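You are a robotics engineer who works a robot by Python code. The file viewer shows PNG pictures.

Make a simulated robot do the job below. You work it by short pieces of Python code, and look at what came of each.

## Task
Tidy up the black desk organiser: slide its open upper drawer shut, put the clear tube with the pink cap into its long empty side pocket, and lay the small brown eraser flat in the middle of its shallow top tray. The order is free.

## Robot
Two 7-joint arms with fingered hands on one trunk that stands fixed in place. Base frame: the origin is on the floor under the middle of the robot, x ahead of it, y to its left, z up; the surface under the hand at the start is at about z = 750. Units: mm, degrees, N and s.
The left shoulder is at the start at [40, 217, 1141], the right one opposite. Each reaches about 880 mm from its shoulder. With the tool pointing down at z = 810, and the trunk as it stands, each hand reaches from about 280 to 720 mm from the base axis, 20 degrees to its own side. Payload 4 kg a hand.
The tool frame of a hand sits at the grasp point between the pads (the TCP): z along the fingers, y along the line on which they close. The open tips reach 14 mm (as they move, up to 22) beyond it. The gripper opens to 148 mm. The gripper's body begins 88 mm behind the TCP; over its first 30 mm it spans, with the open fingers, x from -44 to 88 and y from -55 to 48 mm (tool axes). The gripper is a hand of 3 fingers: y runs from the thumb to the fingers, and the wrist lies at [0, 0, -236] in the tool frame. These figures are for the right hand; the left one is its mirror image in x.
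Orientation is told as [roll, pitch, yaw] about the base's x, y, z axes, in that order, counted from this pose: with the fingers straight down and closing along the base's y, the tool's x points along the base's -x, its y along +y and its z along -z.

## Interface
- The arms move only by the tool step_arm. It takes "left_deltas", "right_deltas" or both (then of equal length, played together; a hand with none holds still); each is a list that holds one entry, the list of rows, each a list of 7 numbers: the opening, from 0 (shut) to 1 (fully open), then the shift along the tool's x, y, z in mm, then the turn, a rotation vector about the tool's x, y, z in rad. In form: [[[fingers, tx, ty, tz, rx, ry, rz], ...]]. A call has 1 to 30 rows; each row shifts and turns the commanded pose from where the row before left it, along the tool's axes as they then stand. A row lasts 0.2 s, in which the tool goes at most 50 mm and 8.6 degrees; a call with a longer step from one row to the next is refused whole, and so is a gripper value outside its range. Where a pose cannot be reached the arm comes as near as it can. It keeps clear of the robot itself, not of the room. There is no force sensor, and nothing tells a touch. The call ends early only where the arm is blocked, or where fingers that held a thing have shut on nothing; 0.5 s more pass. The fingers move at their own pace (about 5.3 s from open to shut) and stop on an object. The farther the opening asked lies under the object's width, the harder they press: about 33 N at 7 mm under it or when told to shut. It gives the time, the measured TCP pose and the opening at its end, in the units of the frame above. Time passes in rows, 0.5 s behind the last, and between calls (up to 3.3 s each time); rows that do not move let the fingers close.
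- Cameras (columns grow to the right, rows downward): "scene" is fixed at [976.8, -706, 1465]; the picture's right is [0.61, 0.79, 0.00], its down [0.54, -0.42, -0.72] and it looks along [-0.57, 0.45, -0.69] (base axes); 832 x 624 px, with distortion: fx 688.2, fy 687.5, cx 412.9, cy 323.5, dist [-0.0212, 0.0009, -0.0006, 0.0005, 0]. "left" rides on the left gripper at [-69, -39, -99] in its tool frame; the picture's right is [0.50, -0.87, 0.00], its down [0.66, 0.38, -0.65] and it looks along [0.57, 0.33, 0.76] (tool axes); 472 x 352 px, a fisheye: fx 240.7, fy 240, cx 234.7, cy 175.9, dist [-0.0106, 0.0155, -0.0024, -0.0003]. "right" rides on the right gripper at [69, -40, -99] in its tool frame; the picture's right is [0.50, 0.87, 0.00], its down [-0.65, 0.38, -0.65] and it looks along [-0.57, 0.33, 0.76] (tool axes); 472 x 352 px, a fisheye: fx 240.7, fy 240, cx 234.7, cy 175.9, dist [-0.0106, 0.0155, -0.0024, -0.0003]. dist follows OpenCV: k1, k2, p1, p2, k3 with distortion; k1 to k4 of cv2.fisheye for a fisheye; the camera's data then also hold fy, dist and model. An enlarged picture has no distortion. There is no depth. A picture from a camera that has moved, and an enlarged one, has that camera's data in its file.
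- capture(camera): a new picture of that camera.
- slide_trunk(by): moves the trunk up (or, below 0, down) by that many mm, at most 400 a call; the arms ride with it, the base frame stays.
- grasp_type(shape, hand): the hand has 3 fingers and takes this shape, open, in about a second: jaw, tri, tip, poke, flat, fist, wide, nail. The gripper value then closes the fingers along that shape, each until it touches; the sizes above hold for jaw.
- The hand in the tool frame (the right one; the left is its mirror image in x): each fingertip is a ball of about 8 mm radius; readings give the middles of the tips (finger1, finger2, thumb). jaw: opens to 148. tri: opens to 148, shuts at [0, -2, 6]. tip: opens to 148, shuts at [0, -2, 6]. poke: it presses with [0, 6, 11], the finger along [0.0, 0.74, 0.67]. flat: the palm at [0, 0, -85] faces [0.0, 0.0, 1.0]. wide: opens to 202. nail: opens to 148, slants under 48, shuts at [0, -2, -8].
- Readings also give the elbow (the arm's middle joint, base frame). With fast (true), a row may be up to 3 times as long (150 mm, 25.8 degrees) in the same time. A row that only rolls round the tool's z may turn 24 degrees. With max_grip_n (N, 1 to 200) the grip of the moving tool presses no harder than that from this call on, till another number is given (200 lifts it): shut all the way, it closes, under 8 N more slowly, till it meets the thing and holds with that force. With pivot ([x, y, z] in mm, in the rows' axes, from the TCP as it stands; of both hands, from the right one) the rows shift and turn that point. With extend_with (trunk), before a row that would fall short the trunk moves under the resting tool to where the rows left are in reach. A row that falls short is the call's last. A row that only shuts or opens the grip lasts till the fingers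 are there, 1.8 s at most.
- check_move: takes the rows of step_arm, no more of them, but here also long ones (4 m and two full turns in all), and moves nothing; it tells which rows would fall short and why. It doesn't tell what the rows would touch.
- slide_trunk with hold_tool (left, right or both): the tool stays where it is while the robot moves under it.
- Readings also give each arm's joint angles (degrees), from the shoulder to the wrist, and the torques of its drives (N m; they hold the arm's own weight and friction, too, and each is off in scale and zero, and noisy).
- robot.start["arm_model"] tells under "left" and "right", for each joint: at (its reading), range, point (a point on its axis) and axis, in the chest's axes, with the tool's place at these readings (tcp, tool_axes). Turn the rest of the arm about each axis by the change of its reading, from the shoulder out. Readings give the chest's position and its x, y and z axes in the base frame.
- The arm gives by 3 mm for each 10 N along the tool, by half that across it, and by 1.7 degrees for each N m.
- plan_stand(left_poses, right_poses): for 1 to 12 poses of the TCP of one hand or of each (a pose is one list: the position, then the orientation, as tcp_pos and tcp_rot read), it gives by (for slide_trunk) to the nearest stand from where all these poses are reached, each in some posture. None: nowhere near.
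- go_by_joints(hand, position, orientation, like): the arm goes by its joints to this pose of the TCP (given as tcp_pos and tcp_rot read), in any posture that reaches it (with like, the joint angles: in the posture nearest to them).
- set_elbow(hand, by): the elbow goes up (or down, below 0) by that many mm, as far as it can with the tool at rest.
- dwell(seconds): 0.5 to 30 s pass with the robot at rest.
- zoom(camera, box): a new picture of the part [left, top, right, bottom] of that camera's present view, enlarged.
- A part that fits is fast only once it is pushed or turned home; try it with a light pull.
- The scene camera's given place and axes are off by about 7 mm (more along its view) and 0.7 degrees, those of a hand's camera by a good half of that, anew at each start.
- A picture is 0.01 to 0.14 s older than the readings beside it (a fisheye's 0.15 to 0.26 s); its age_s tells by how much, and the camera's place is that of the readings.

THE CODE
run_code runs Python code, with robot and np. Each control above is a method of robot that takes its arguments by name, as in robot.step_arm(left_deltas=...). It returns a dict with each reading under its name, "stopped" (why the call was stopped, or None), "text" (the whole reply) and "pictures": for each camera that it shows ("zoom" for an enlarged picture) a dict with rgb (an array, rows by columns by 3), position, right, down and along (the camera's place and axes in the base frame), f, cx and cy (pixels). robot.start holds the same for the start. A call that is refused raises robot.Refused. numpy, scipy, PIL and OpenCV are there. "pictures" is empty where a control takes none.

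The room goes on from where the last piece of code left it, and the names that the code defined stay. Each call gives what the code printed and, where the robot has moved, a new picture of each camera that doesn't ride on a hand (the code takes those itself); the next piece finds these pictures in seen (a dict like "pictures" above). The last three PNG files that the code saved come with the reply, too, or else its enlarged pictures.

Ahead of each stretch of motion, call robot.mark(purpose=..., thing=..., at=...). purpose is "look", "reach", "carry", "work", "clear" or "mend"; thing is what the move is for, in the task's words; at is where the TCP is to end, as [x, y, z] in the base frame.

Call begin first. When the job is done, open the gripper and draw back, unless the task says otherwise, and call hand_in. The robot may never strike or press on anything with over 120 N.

Request:
begin()

```text
The code runs in /workdir/runs/start0.
time_s: 0.0
left_tcp_pos: [452.4, -12.2, 1079.3]
left_tcp_rot: [0.0, -0.1, 0.1]
left_grip_width: 147.9
left_shape: jaw
left_fingertips: [[-71.0, 40.8, 6.0], [70.9, 41.2, 6.6], [0.2, -82.2, 6.2]]
left_joint angles: [109.2, 10.7, -83.7, 90.7, -113.7, 123.1, -50.1]
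left_joint torques: [17.1, 0.67, 5.57, 0.38, 0.17, -0.04, 0.16]
left_elbow: [381.8, 255.1, 1265.1]
right_tcp_pos: [266.7, -405.2, 1125.1]
right_tcp_rot: [-0.1, 0.1, 0.0]
right_grip_width: 148.2
right_shape: jaw
right_fingertips: [[71.4, 41.0, 6.6], [-71.8, 41.0, 6.0], [0.5, -82.8, 5.7]]
right_joint angles: [114.1, -14.3, 66.0, 123.5, 10.5, 124.0, -70.7]
right_joint torques: [14.4, 0.78, -6.91, -3.73, 0.1, -0.23, -0.24]
right_elbow: [363.7, -152.7, 1300.3]
trunk travel left (down, up): [-312.0, 194.0]
chest position: [5.4, -0.8, 1140.5]
chest axes: [[1.0, 0.0002, -0.0044], [-0.0002, 1.0, 0.0006], [0.0044, -0.0006, 1.0]]
at 0 s; pictures: scene
```

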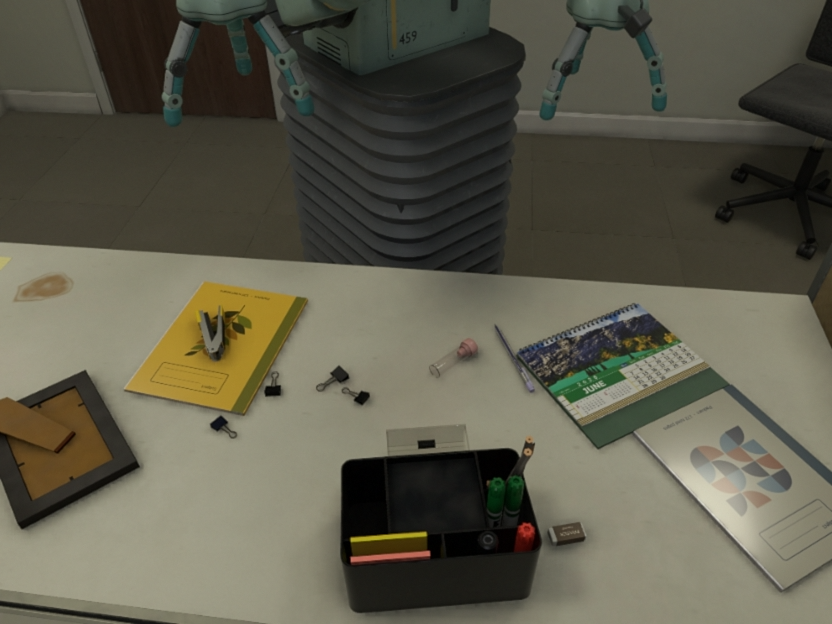

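```python
import numpy as np, cv2
from PIL import Image
print(robot.start.keys())
print(robot.start['pictures'].keys())
p=robot.start['pictures']['scene']
print({k:v for k,v in p.items() if k!='rgb'})
print(robot.start['arm_model'])
z1=robot.zoom(camera='scene',box=[320,410,600,620])
z2=robot.zoom(camera='scene',box=[400,315,520,405])
z3=robot.zoom(camera='scene',box=[515,495,625,575])
print(z1['text'])
print({k:v for k,v in z1['pictures']['zoom'].items() if k!='rgb'})
```

```text
dict_keys(['stopped', 'text', 'time_s', 'left_tcp_pos', 'left_tcp_rot', 'left_grip_width', 'left_shape', 'left_fingertips', 'left_joint angles', 'left_joint torques', 'left_elbow', 'right_tcp_pos', 'right_tcp_rot', 'right_grip_width', 'right_shape', 'right_fingertips', 'right_joint angles', 'right_joint torques', 'right_elbow', 'trunk travel left (down, up)', 'chest position', 'chest axes', 'pictures', 'arm_model'])
dict_keys(['scene', 'right', 'left'])
{'position': array([ 976.8, -706. , 1465. ]), 'right': array([0.6144, 0.789 , 0.    ]), 'down': array([ 0.544 , -0.4236, -0.7243]), 'along': array([-0.5715,  0.445 , -0.6895]), 'f': 688.2, 'cx': 412.9, 'cy': 323.5, 'fy': 687.5, 'dist': array([-0.0212,  0.0009, -0.0006,  0.0005,  0.    ]), 'model': 'radial', 'age_s': 0.074}
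{'left': {'at': [109.18, 10.71, -83.71, 90.66, -113.74, 123.11, -50.08], 'range': [[-66.0, 170.0], [-23.0, 147.0], [-147.0, 147.0], [2.0, 144.0], [-164.0, 164.0], [-164.0, 164.0], [-172.0, 172.0]], 'point': [[34.9, 147.1, 0.9], [34.9, 217.3, 0.8], [136.5, 237.6, 36.7], [377.5, 255.8, 125.2], [416.7, 174.1, 149.4], [440.7, -10.8, 179.9], [441.1, -10.8, 124.9]], 'axis': [[0.0, -1.0, 0.0006], [-0.3327, 0.0006, 0.943], [-0.9266, -0.186, -0.3268], [0.3499, -0.1082, -0.9305], [-0.127, 0.9787, -0.1615], [0.5502, 0.6657, 0.5041], [-0.0084, 0.001, 1.0]], 'slides': [False, False, False, False, False, False, False], 'tcp': [442.7, -11.0, -55.8], 'tool_axes': [[-1.0, -0.0019, -0.0084], [-0.0019, 1.0, -0.001], [0.0084, -0.001, -1.0]]}, 'right': {'at': [114.1, -14.32, 65.96, 123.48, 10.52, 123.97, -70.7], 'range': [[-66.0, 170.0], [-23.0, 147.0], [-147.0, 147.0], [2.0, 144.0], [-164.0, 164.0], [-164.0, 164.0], [-172.0, 172.0]], 'point': [[34.9, -145.7, 1.1], [34.9, -215.9, 1.1], [131.7, -188.7, 44.9], [358.5, -152.0, 160.9], [340.8, -238.2, 193.5], [254.7, -403.4, 225.1], [255.2, -403.5, 170.1]], 'axis': [[0.0, -1.0, 0.0006], [0.4123, -0.0006, -0.911], [0.8828, 0.2475, 0.3993], [0.4683, -0.3952, -0.7903], [-0.4555, -0.8744, 0.1673], [0.2906, -0.8183, -0.4959], [0.0079, -0.0024, -1.0]], 'slides': [False, False, False, False, False, False, False], 'tcp': [256.6, -404.0, -10.5], 'tool_axes': [[-1.0, -0.0006, -0.0079], [-0.0006, 1.0, -0.0024], [0.0079, -0.0024, -1.0]]}}
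2.95 times; it has an f, cx and cy of its own
{'position': array([ 976.8, -706. , 1465. ]), 'right': array([0.6144, 0.789 , 0.    ]), 'down': array([ 0.544 , -0.4236, -0.7243]), 'along': array([-0.5715,  0.445 , -0.6895]), 'f': 2033.4, 'cx': 276.1, 'cy': -255.6, 'age_s': 0.074}
at 0 s; pictures: 002_zoom.png, 003_zoom.png, 004_zoom.png
```

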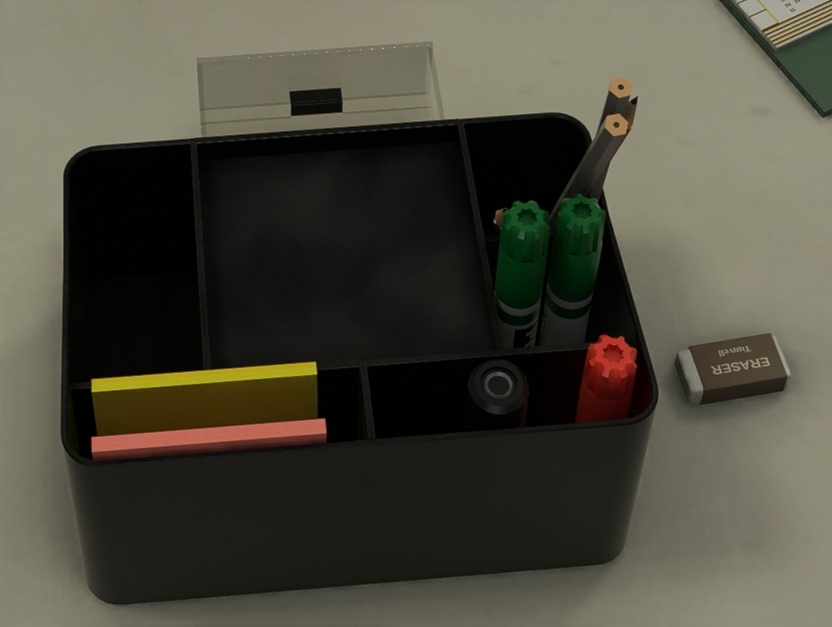

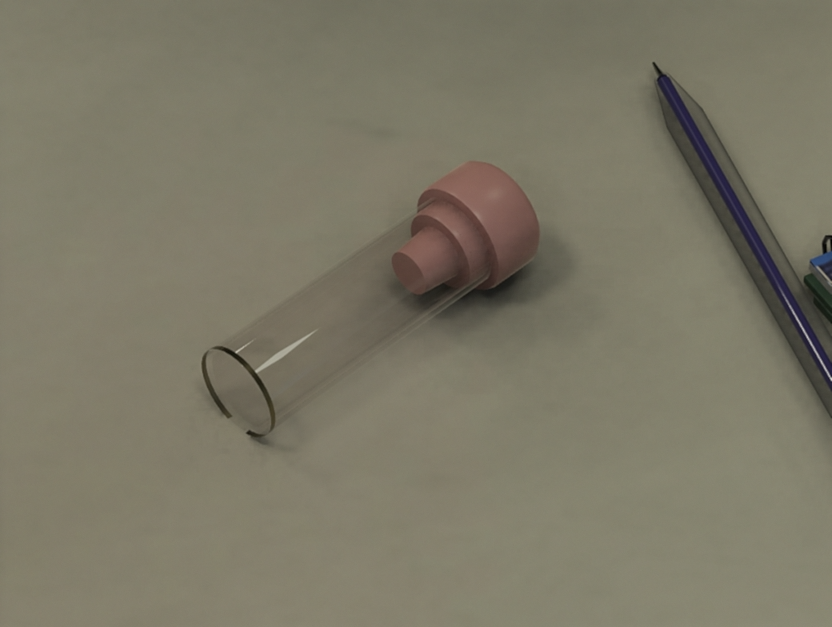

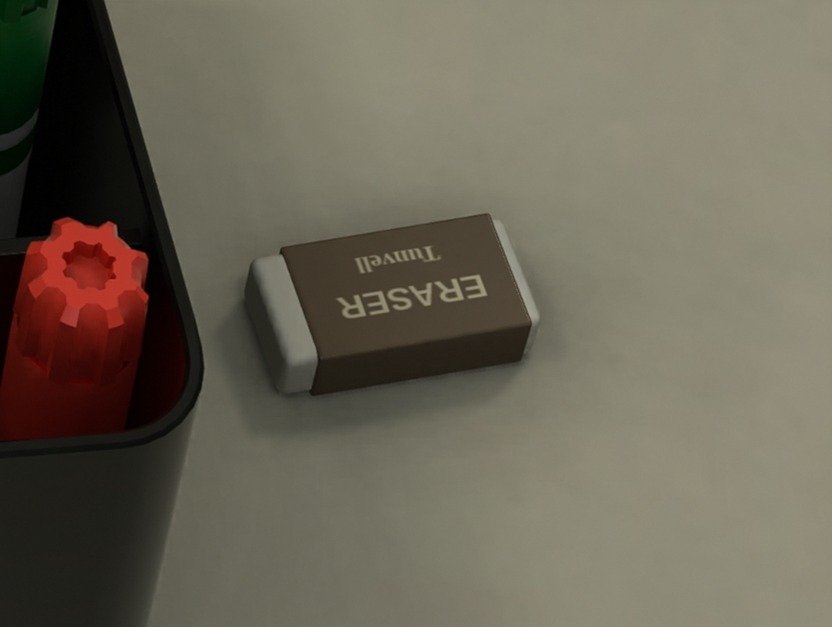

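```python
def save(rgb,name,s=1,g=1.0):
    a=np.asarray(rgb).astype(np.float32)/255
    a=(a**g*255).astype(np.uint8)
    if s!=1: a=cv2.resize(a,None,fx=s,fy=s,interpolation=cv2.INTER_CUBIC)
    Image.fromarray(a).save(name)
L0=robot.capture(camera='left')['pictures']['left']
R0=robot.capture(camera='right')['pictures']['right']
for q in (L0,R0): print({k:v for k,v in q.items() if k!='rgb'})
save(L0['rgb'],'L0.png',2); save(R0['rgb'],'R0.png',2)
Z1=z1['pictures']['zoom'];Z2=z2['pictures']['zoom'];Z3=z3['pictures']['zoom']
save(Z1['rgb'],'Z1.png',1.5,0.45)
```

```text
{'position': array([ 521.6,  -51.9, 1178.4]), 'right': array([-4.968e-01, -8.678e-01,  2.000e-04]), 'down': array([-0.6563,  0.376 ,  0.6542]), 'along': array([-0.5679,  0.3248, -0.7563]), 'f': 240.7, 'cx': 234.7, 'cy': 175.9, 'fy': 240.0, 'dist': array([-0.0106,  0.0155, -0.0024, -0.0003]), 'model': 'fisheye', 'age_s': 0.182}
{'position': array([ 196.9, -446.2, 1225.8]), 'right': array([-5.002e-01,  8.659e-01, -7.000e-04]), 'down': array([0.6563, 0.3797, 0.6521]), 'along': array([ 0.5649,  0.3257, -0.7581]), 'f': 240.7, 'cx': 234.7, 'cy': 175.9, 'fy': 240.0, 'dist': array([-0.0106,  0.0155, -0.0024, -0.0003]), 'model': 'fisheye', 'age_s': 0.205}
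at 0 s; pictures: L0.png, R0.png, Z1.png
```

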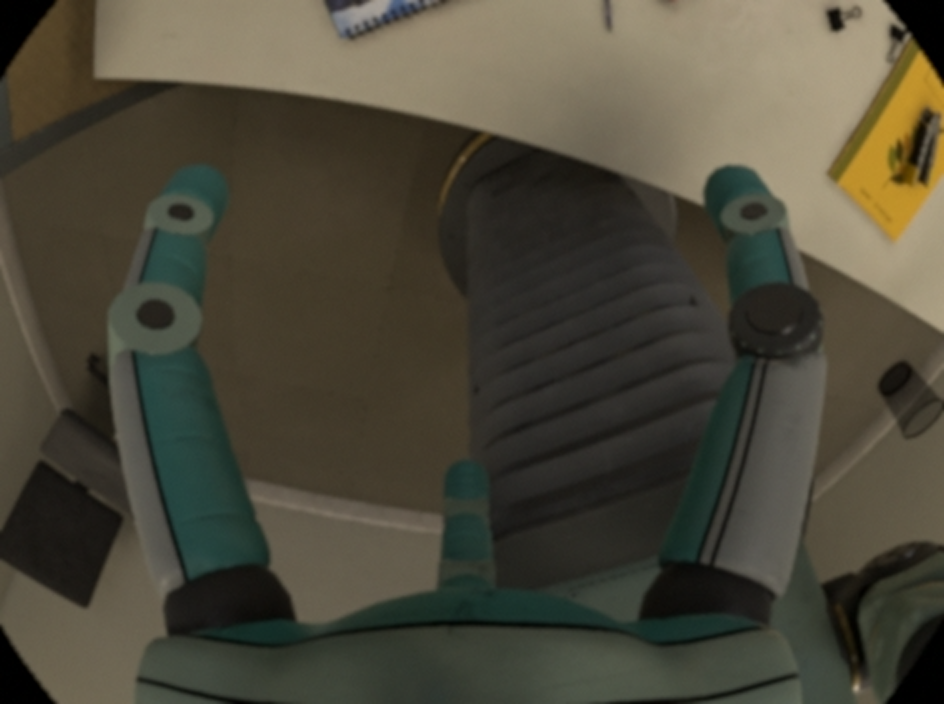

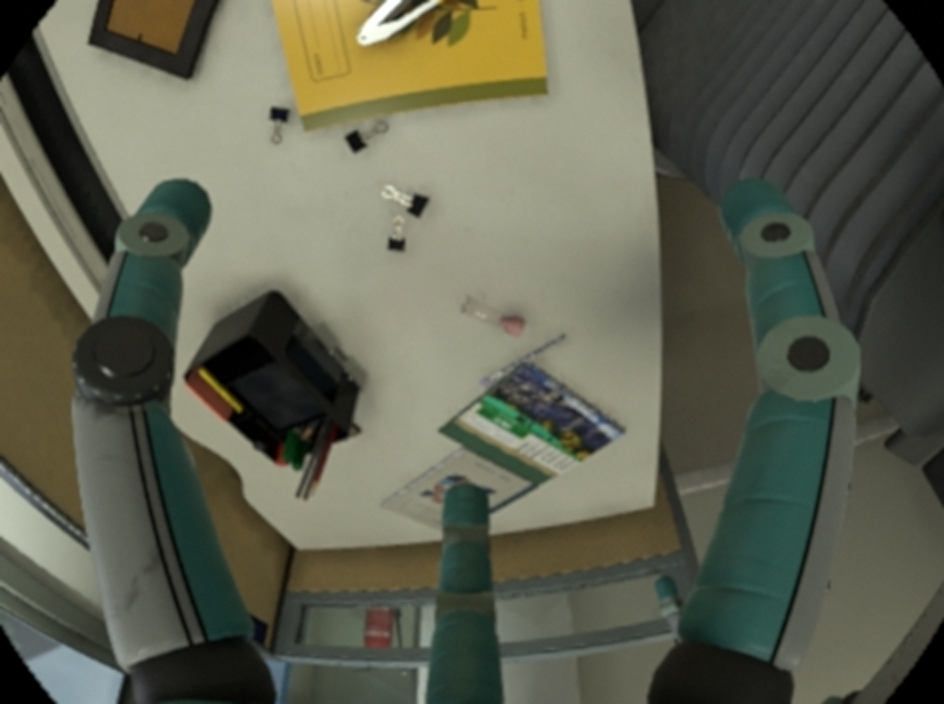

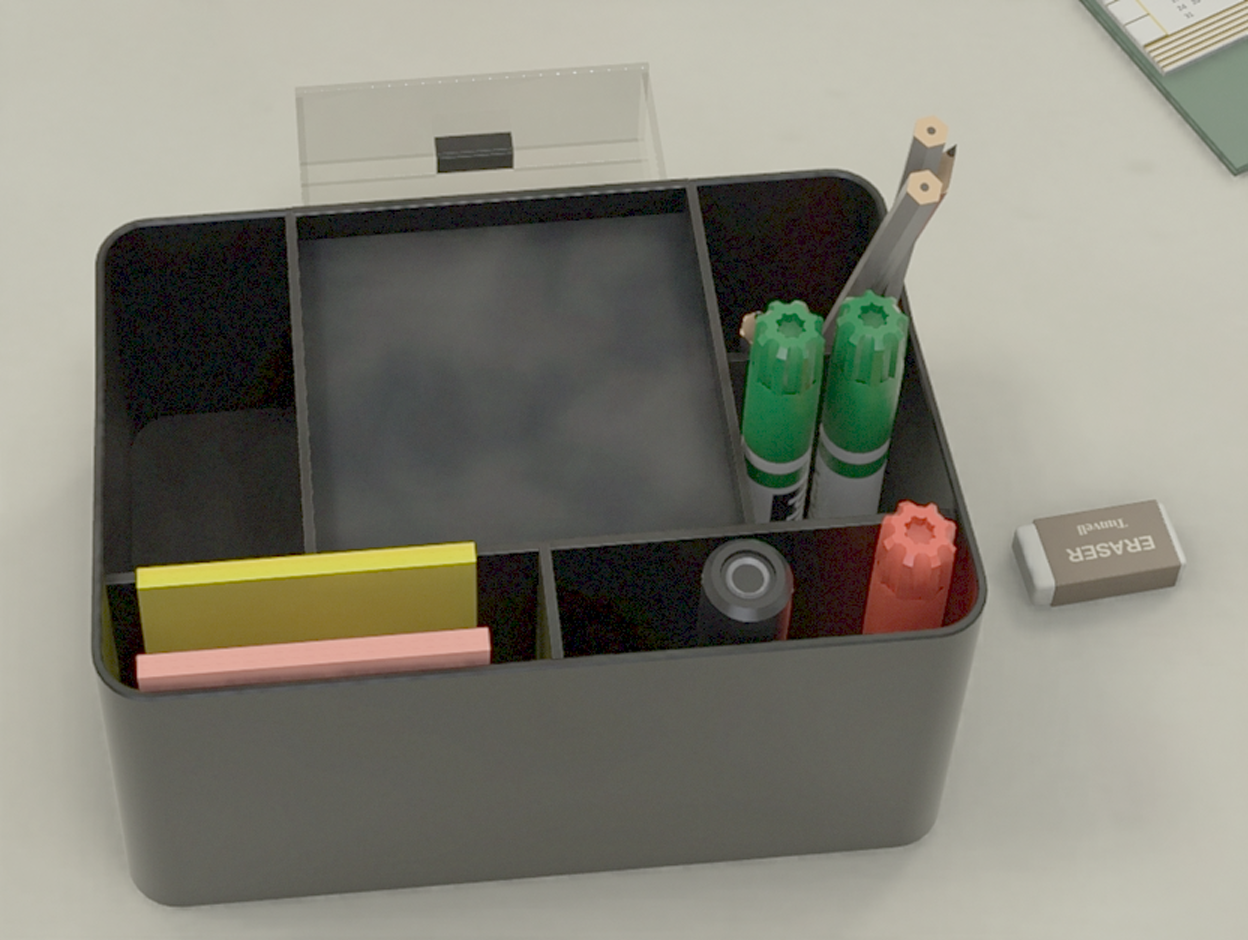

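```python
from scipy.spatial.transform import Rotation as Rot, Slerp
def ray(p,u,v):
    f=p['f'];fy=p.get('fy',f)
    K=np.array([[f,0,p['cx']],[0,fy,p['cy']],[0,0,1.]])
    pt=np.array([[[u,v]]],float)
    m=p.get('model')
    if m=='fisheye': xy=cv2.fisheye.undistortPoints(pt,K,np.array(p['dist']))[0,0]
    elif m=='radial': xy=cv2.undistortPoints(pt,K,np.array(p['dist']))[0,0]
    else: xy=[(u-p['cx'])/f,(v-p['cy'])/fy]
    d=xy[0]*np.array(p['right'])+xy[1]*np.array(p['down'])+np.array(p['along'])
    return np.array(p['position'],float),d/np.linalg.norm(d)
def onz(p,u,v,z):
    o,d=ray(p,u,v); return o+d*(z-o[2])/d[2]
def proj(p,X):
    X=np.atleast_2d(np.array(X,float))-p['position']
    c=np.stack([X@p['right'],X@p['down'],X@p['along']],1)
    f=p['f'];fy=p.get('fy',f)
    K=np.array([[f,0,p['cx']],[0,fy,p['cy']],[0,0,1.]])
    m=p.get('model')
    if m=='fisheye': return cv2.fisheye.projectPoints(c[None],np.zeros(3),np.zeros(3),K,np.array(p['dist']))[0][0]
    if m=='radial': return cv2.projectPoints(c,np.zeros(3),np.zeros(3),K,np.array(p['dist']))[0][:,0]
    return np.stack([c[:,0]/c[:,2]*f+p['cx'],c[:,1]/c[:,2]*fy+p['cy']],1)
def tri(*obs):
    A=np.zeros((3,3));b=np.zeros(3);rs=[]
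    for p,u,v in obs:
        o,d=ray(p,u,v);M=np.eye(3)-np.outer(d,d);A+=M;b+=M@o;rs.append((o,M))
    X=np.linalg.solve(A,b)
    return X.round(1),[round(float(np.linalg.norm(M@(X-o))),1) for o,M in rs]
def zoom(cam,box):
    return robot.zoom(camera=cam,box=[int(b) for b in box])['pictures']['zoom']
RZ1=zoom('right',[70,135,215,255])
RZ2=zoom('right',[215,130,295,200])
save(RZ1['rgb'],'RZ1.png',2,0.5);save(RZ2['rgb'],'RZ2.png',2,1)
print(RZ1['rgb'].shape,RZ2['rgb'].shape)
```

```text
(472, 472, 3) (472, 472, 3)
at 0 s; pictures: RZ1.png, RZ2.png
```

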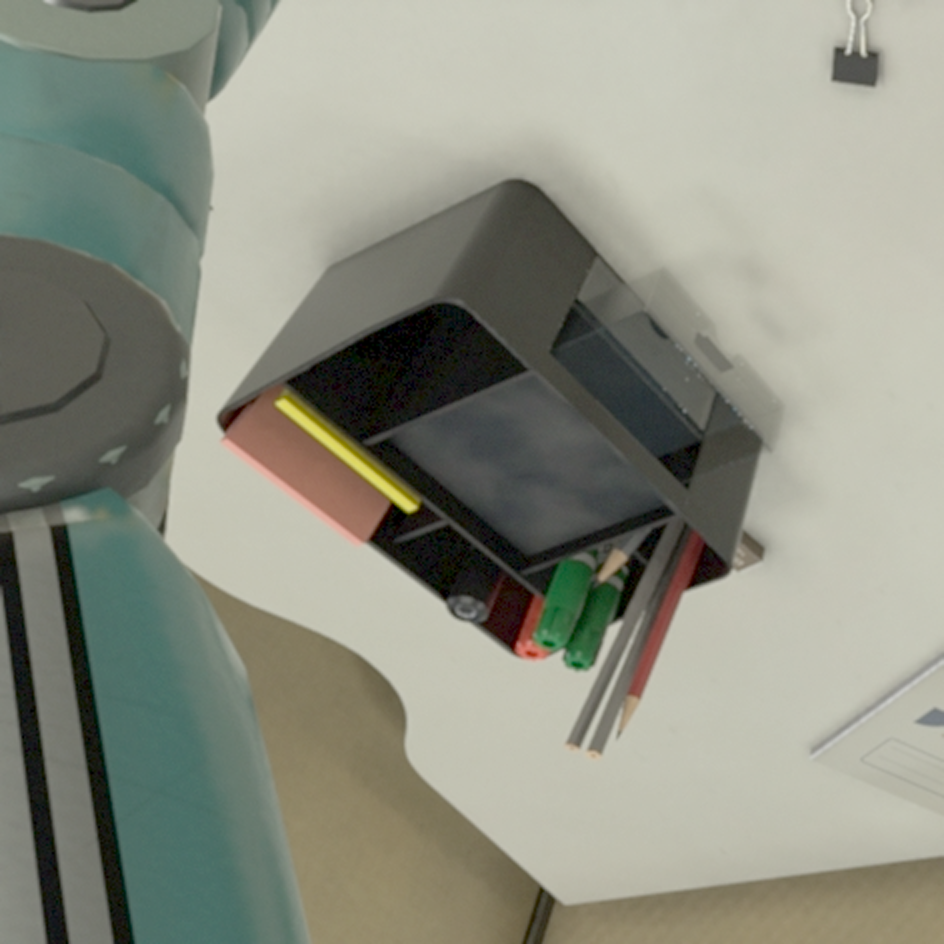

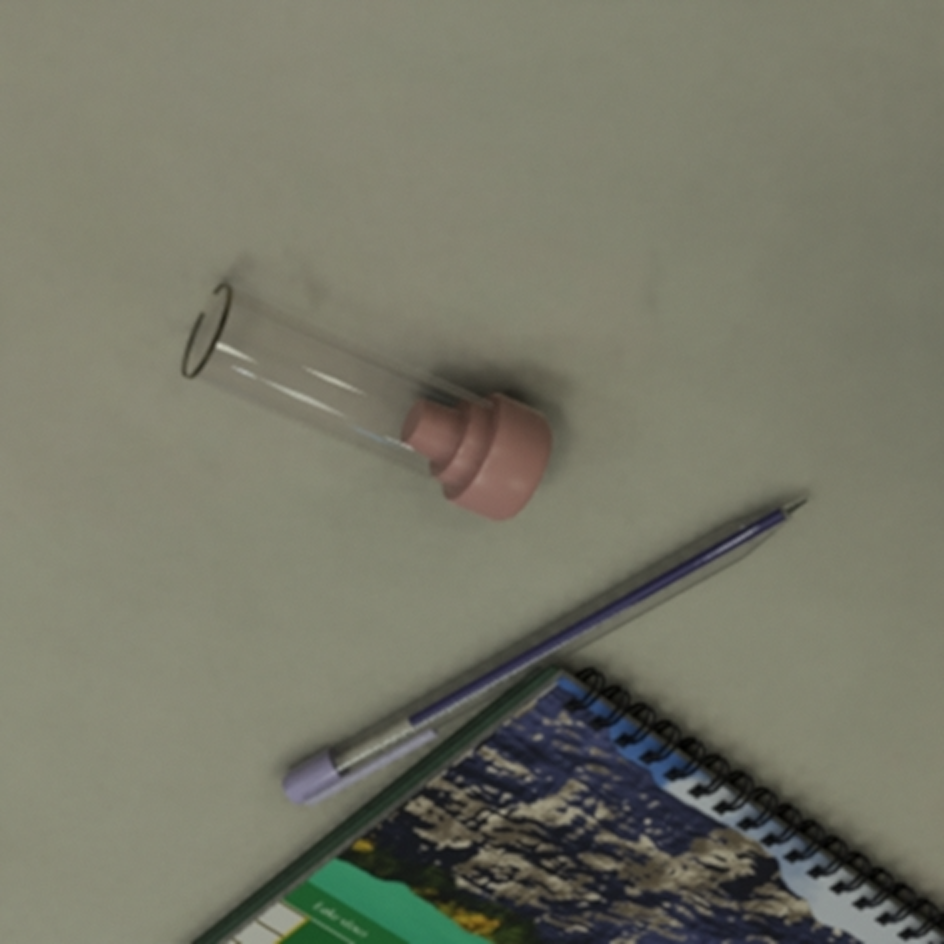

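```python
S0=robot.start['pictures']['scene']
print('pen tip',tri((Z2,654,63),(RZ2,805/2,501/2)))
print('tube bottom',tri((Z2,238.5,391),(RZ2,207/2,331/2)))
print('plug',tri((Z2,407,272),(RZ2,413/2,421/2)))
print('green1',tri((Z1,790/1.5,324/1.5),(RZ1,549/2,641/2)))
print('green2',tri((Z1,873/1.5,316/1.5),(RZ1,577/2,662/2)))
print('black',tri((Z1,747/1.5,577/1.5),(RZ1,467/2,607/2)))
print('red',tri((Z1,919/1.5,527/1.5),(RZ1,532/2,651/2)))
print('pencil a',tri((Z1,924/1.5,187/1.5),(RZ1,573/2,747/2)))
print('pencil b',tri((Z1,931/1.5,131/1.5),(RZ1,594/2,754/2)))
print('div front L',tri((Z1,290/1.5,211/1.5),(RZ1,531/2,369/2)))
print('div back mid',tri((Z1,545/1.5,545/1.5),(RZ1,447/2,521/2)))
RZ3=zoom('right',[145,160,195,220])
save(RZ3['rgb'],'RZ3.png',2,0.6)
Z4=zoom('scene',[370,410,490,480]); save(Z4['rgb'],'Z4.png',1.5,0.7)
```

```text
pen tip (array([ 461. , -148.3,  751.3]), [0.8, 0.8])
tube bottom (array([ 484.4, -285.1,  757. ]), [0.5, 0.5])
plug (array([ 481.3, -237.3,  758.8]), [0.2, 0.2])
green1 (array([ 726.4, -407. ,  884.2]), [1.6, 1.6])
green2 (array([ 736.3, -391. ,  884.2]), [1.5, 1.5])
black (array([ 756.8, -445.9,  859.8]), [2.1, 2.1])
red (array([ 772.3, -409.5,  862.8]), [1.9, 1.9])
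pencil a (array([ 736.7, -381.3,  925.4]), [0.7, 0.7])
pencil b (array([ 729.3, -372.5,  930.1]), [0.7, 0.7])
div front L (array([ 607. , -460. ,  839.3]), [2.7, 2.7])
div back mid (array([ 717.7, -469.5,  844.4]), [2.1, 2.1])
at 0 s; pictures: RZ3.png, Z4.png
```

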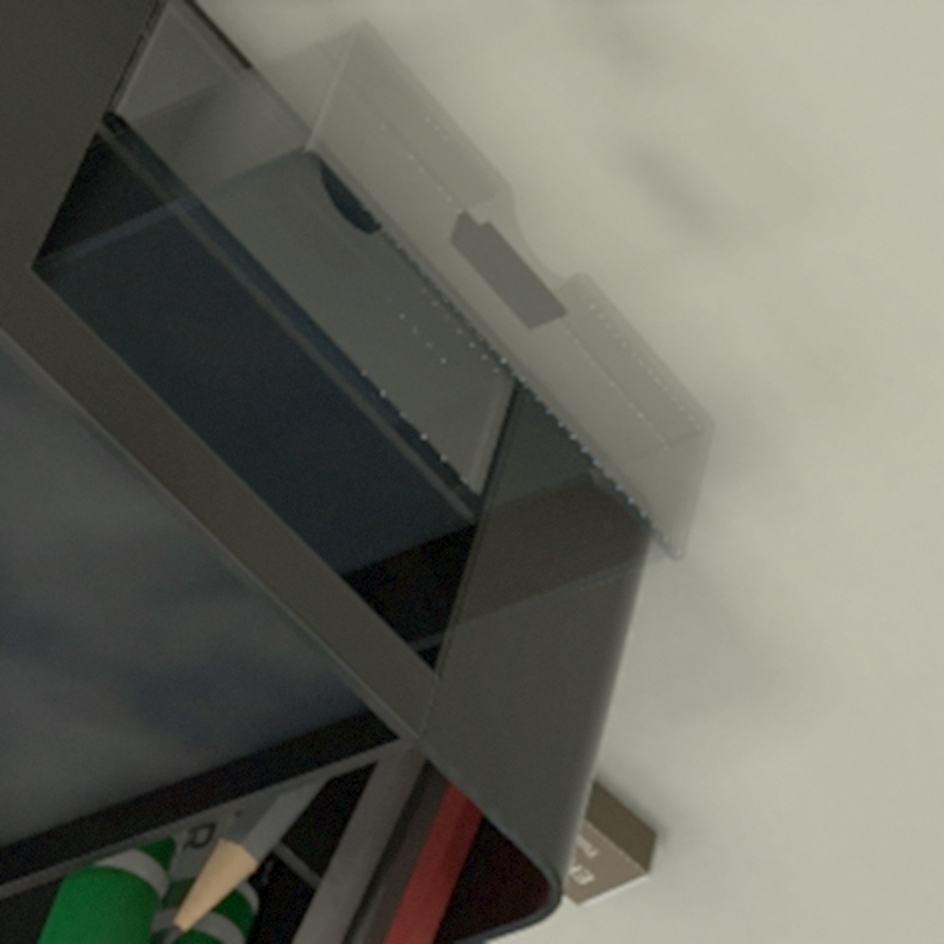

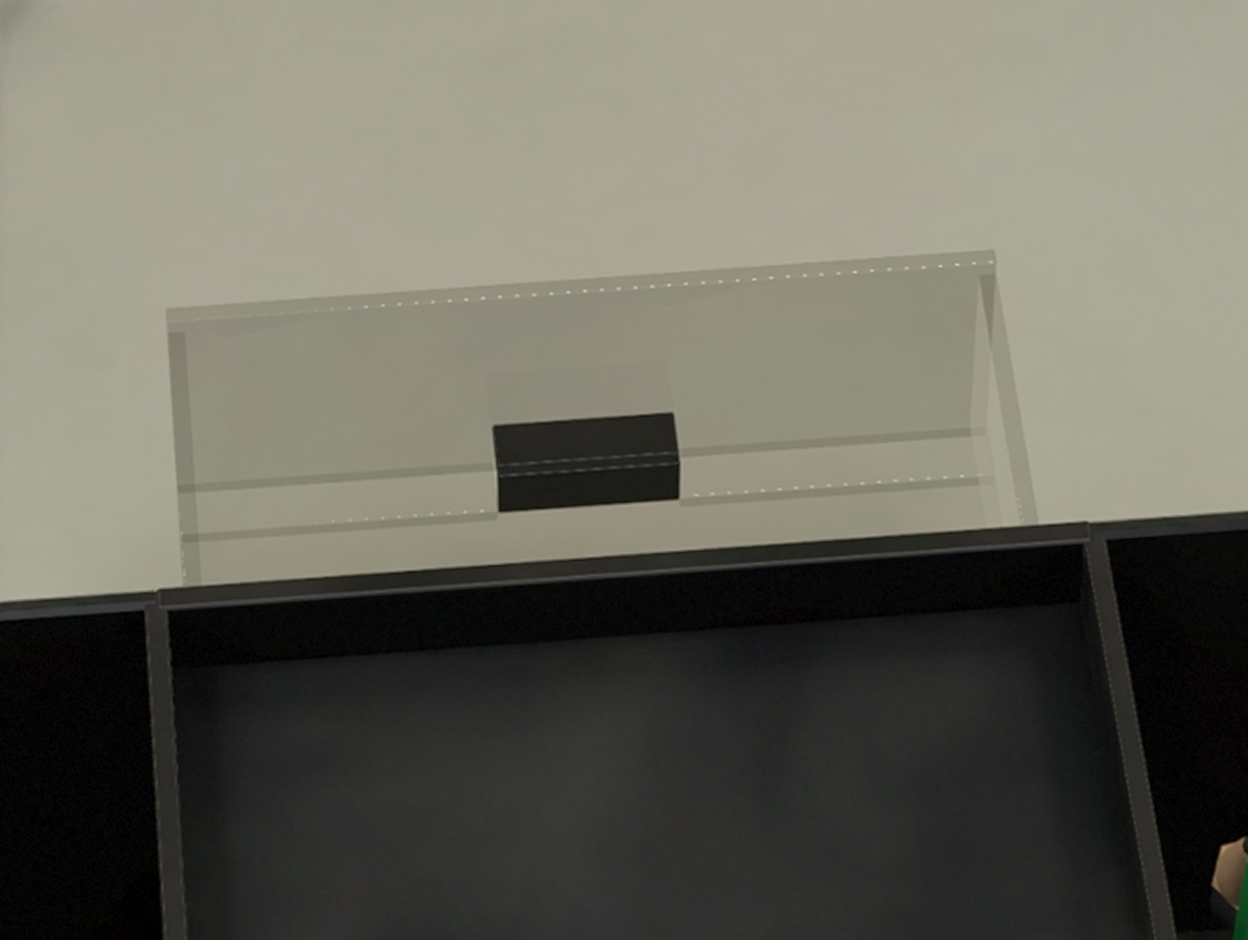

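```python
print('dr TL',tri((Z4,167/1.5,310/1.5),(RZ3,307/2,148/2)))
print('dr TR',tri((Z4,995/1.5,251/1.5),(RZ3,682/2,558/2)))
print('div R',tri((Z4,1090/1.5,522/1.5),(RZ3,420/2,738/2)))
for z in (840,):
  for n,(u,v) in dict(divLf=(290,211),divRf=(690,183),divLb=(311,553),divRb=(749,528),backmid=(545,545),backmid2=(557,660),leftb=(100,578),left1=(96,280),left2=(94,650),right1=(893,230),right2=(985,590),back1=(150,698),back2=(940,637),front1=(150,218),front2=(830,169)).items():
    print(n,onz(Z1,u/1.5,v/1.5,z).round(1))
print('bottom back',onz(Z1,180/1.5,905/1.5,750).round(1),onz(Z1,890/1.5,846/1.5,750).round(1))
print('eraser top', [onz(Z3,u,v,762).round(1) for u,v in [(250,260),(503,220),(540,320),(287,365)]])
print('eraser bottom', [onz(Z3,u,v,750).round(1) for u,v in [(312,396),(522,359)]])
print('eraser sleeve top', [onz(Z3,u,v,762).round(1) for u,v in [(318,360),(531,323),(282,247),(490,213)]])
print('tube',onz(Z2,238.5,391,758).round(1),onz(Z2,505,210,761).round(1))
```

```text
dr TL (array([ 566.6, -428.5,  822.4]), [2.0, 2.0])
dr TR (array([ 618.2, -349.4,  823.6]), [1.1, 1.1])
div R (array([ 661.3, -374.9,  840.8]), [1.1, 1.1])
divLf [ 607.7 -457.4  840. ]
divRf [ 662.1 -374.   840. ]
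divLb [ 685.3 -508.4  840. ]
divRb [ 741.2 -426.6  840. ]
backmid [ 716.1 -465.7  840. ]
backmid2 [ 739.  -481.2  840. ]
leftb [ 661.3 -549.2  840. ]
left1 [ 595.1 -506.4  840. ]
left2 [ 674.8 -559.8  840. ]
right1 [ 703.2 -344.   840. ]
right2 [ 784.7 -395.4  840. ]
back1 [ 691.6 -556.4  840. ]
back2 [ 786.6 -411.3  840. ]
front1 [ 588.2 -485.9  840. ]
front2 [ 680.4 -343.6  840. ]
bottom back [ 697.5 -558.4  750. ] [ 790.  -416.5  750. ]
eraser top [array([ 753.2, -338.2,  762. ]), array([ 772. , -303.1,  762. ]), array([ 786.6, -311.3,  762. ]), array([ 768.6, -346.3,  762. ])]
eraser bottom [array([ 770.8, -340.9,  750. ]), array([ 786.1, -311.5,  750. ])]
eraser sleeve top [array([ 770.8, -342.1,  762. ]), array([ 786.1, -312.7,  762. ]), array([ 754.6, -332.8,  762. ]), array([ 770. , -303.8,  762. ])]
tube [ 485.1 -285.2  758. ] [ 481.8 -211.3  761. ]
at 0 s; pictures: none, as the robot has not moved
```

```python
ZH1=zoom('scene',[150,0,340,140]); ZH2=zoom('scene',[515,0,695,135])
save(ZH1['rgb'],'ZH1.png',1.5,0.6);save(ZH2['rgb'],'ZH2.png',1.5,0.6)
R_BASE=np.diag([-1.,1,-1])
def Rof(rpy): return Rot.from_euler('xyz',rpy,degrees=True).as_matrix()@R_BASE
def rpyof(R): return Rot.from_matrix(R@R_BASE.T).as_euler('xyz',degrees=True)
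st=robot.start
for h,Z in (('right',ZH1),('left',ZH2)):
    R=Rof(st[h+'_tcp_rot']);P=np.array(st[h+'_tcp_pos'])
    T=P+np.array(st[h+'_fingertips'])@R.T
    print(h,T.round(1),(proj(Z,T)*1.5).round(1))
```

```text
right [[ 195.3 -364.2 1118.6]
 [ 338.5 -364.2 1118.9]
 [ 266.2 -488.  1119.5]] [[598.3 424.3]
 [997.1 698.9]
 [125.7 747.9]]
left [[ 523.3   28.7 1073.4]
 [ 381.4   28.9 1072.6]
 [ 452.4  -94.4 1073.1]] [[959.6 723.9]
 [376.2 469.8]
 [197.6 776.1]]
at 0 s; pictures: ZH1.png, ZH2.png
```

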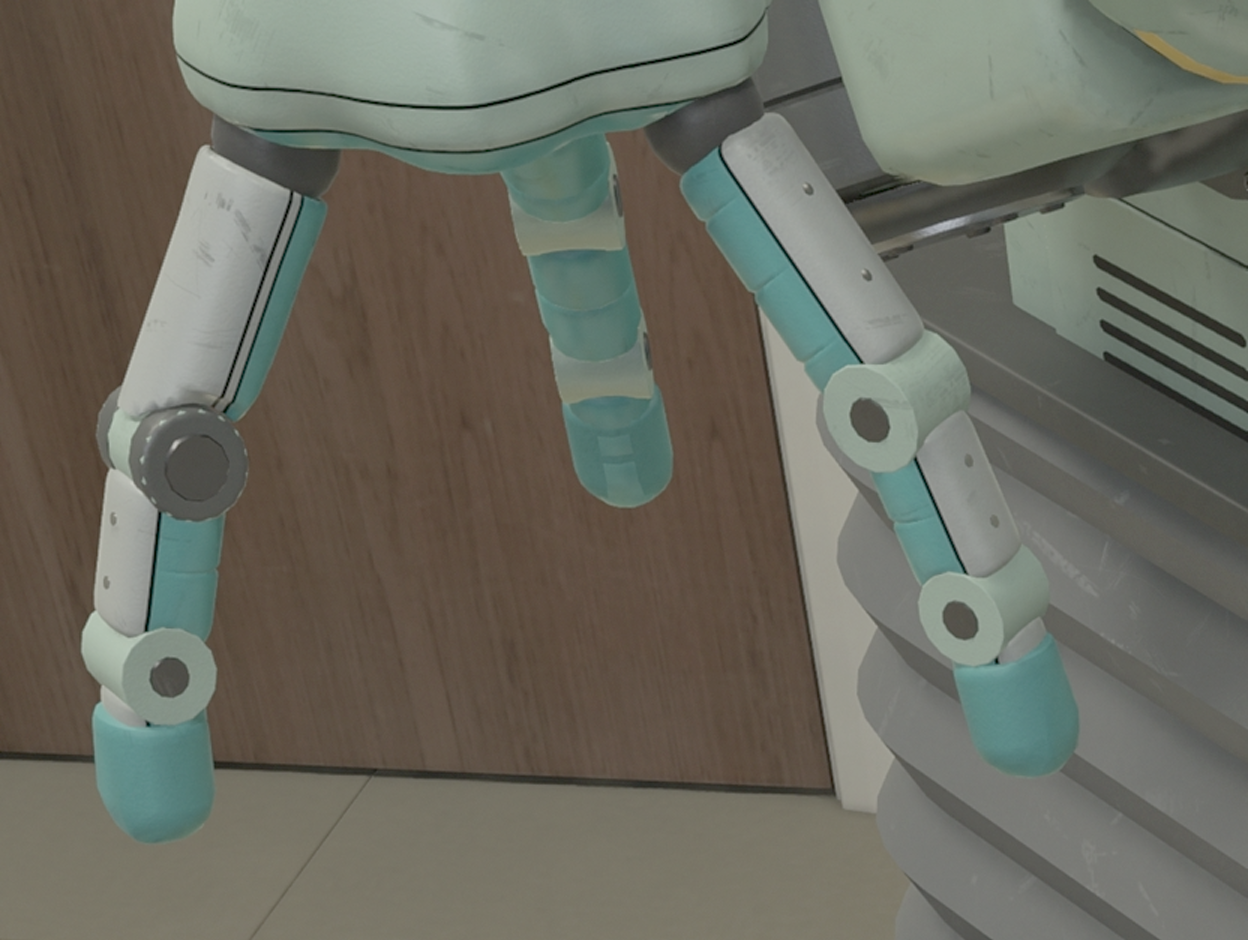

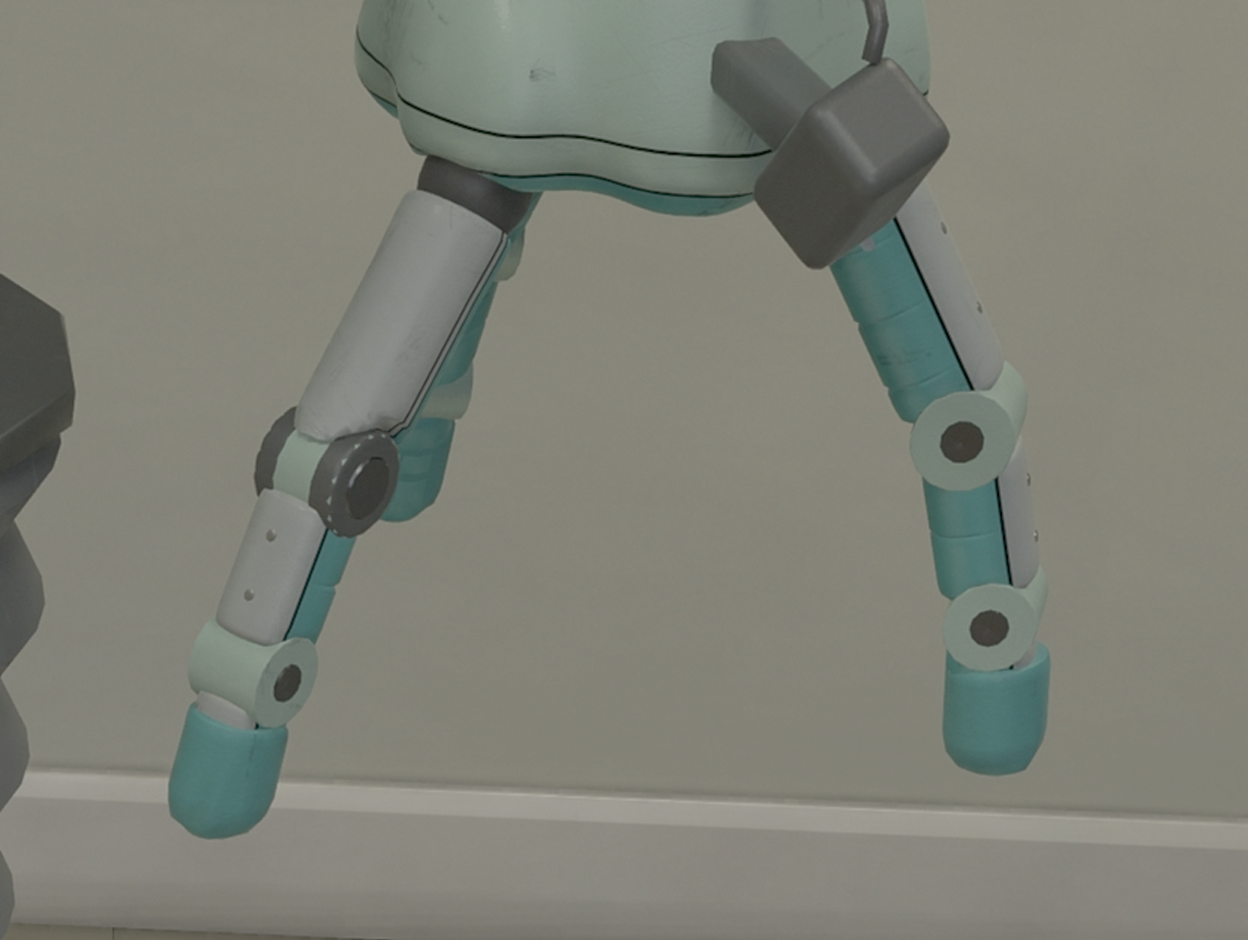

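```python
def zat(cam,base,X,half):
    u,v=proj(base,X)[0]
    H,W=base['rgb'].shape[:2]
    hx=half*(4/3 if cam=='scene' else 1)
    l=int(np.clip(u-hx,0,W-2*hx));t=int(np.clip(v-half,0,H-2*half))
    return zoom(cam,[l,t,l+2*hx,t+2*half])
def tile(Z,X,size=300,src=150,g=0.7):
    u,v=proj(Z,X)[0]
    s=size/src
    M=np.array([[s,0,size/2-s*u],[0,s,size/2-s*v]])
    a=cv2.warpAffine(np.ascontiguousarray(Z['rgb']),M,(size,size),flags=cv2.INTER_CUBIC)
    a=((a/255.)**g*255).astype(np.uint8)
    return a,(Z,u-size/2/s,v-size/2/s,s)
feat={'nb1':(243,414),'nb2':(308,299),'frame':(139,466),'cal1':(599,448),'nbk':(634,432),'tabc':(808,295),'pen':(495,324),'clip':(362,397)}
tiles={};rows=[[],[],[]]
for n,(u,v) in feat.items():
    X=onz(S0,u,v,752)
    for i,(cam,base,half,src) in enumerate((('scene',S0,52,240),('right',R0,39,150),('left',L0,39,150))):
        uu,vv=proj(base,X)[0];H,W=base['rgb'].shape[:2]
        if 2<uu<W-2 and 2<vv<H-2 and (X-base['position'])@base['along']>0:
            Z=zat(cam,base,X,half);a,info=tile(Z,X,300,src);tiles[n,cam]=info
        else: a=np.zeros((300,300,3),np.uint8)
        rows[i].append(a)
    print(n,X.round(1))
Image.fromarray(np.vstack([np.hstack(r[:4]) for r in rows])).save('t1.png')
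Image.fromarray(np.vstack([np.hstack(r[4:]) for r in rows])).save('t2.png')
rr=[]
for h,base in (('right',R0),('left',L0)):
    R=Rof(st[h+'_tcp_rot']);P=np.array(st[h+'_tcp_pos'])
    T=P+np.array(st[h+'_fingertips'])@R.T
    r=[]
    for i in range(3):
        Z=zat(h,base,T[i],39);a,info=tile(Z,T[i],400,300);tiles['tip%d'%i,h]=info;r.append(a)
    rr.append(np.hstack(r))
Image.fromarray(np.vstack(rr)).save('t3.png')
```

```text
nb1 [ 384.9 -529.9  752. ]
nb2 [ 241.3 -341.   752. ]
frame [ 379.6 -671.2  752. ]
cal1 [ 710.8 -200.7  752. ]
nbk [ 721.9 -145.6  752. ]
tabc [718.2 286.9 752. ]
pen [ 462.4 -149.2  752. ]
clip [ 457.4 -388.7  752. ]
at 0 s; pictures: t1.png, t2.png, t3.png
```

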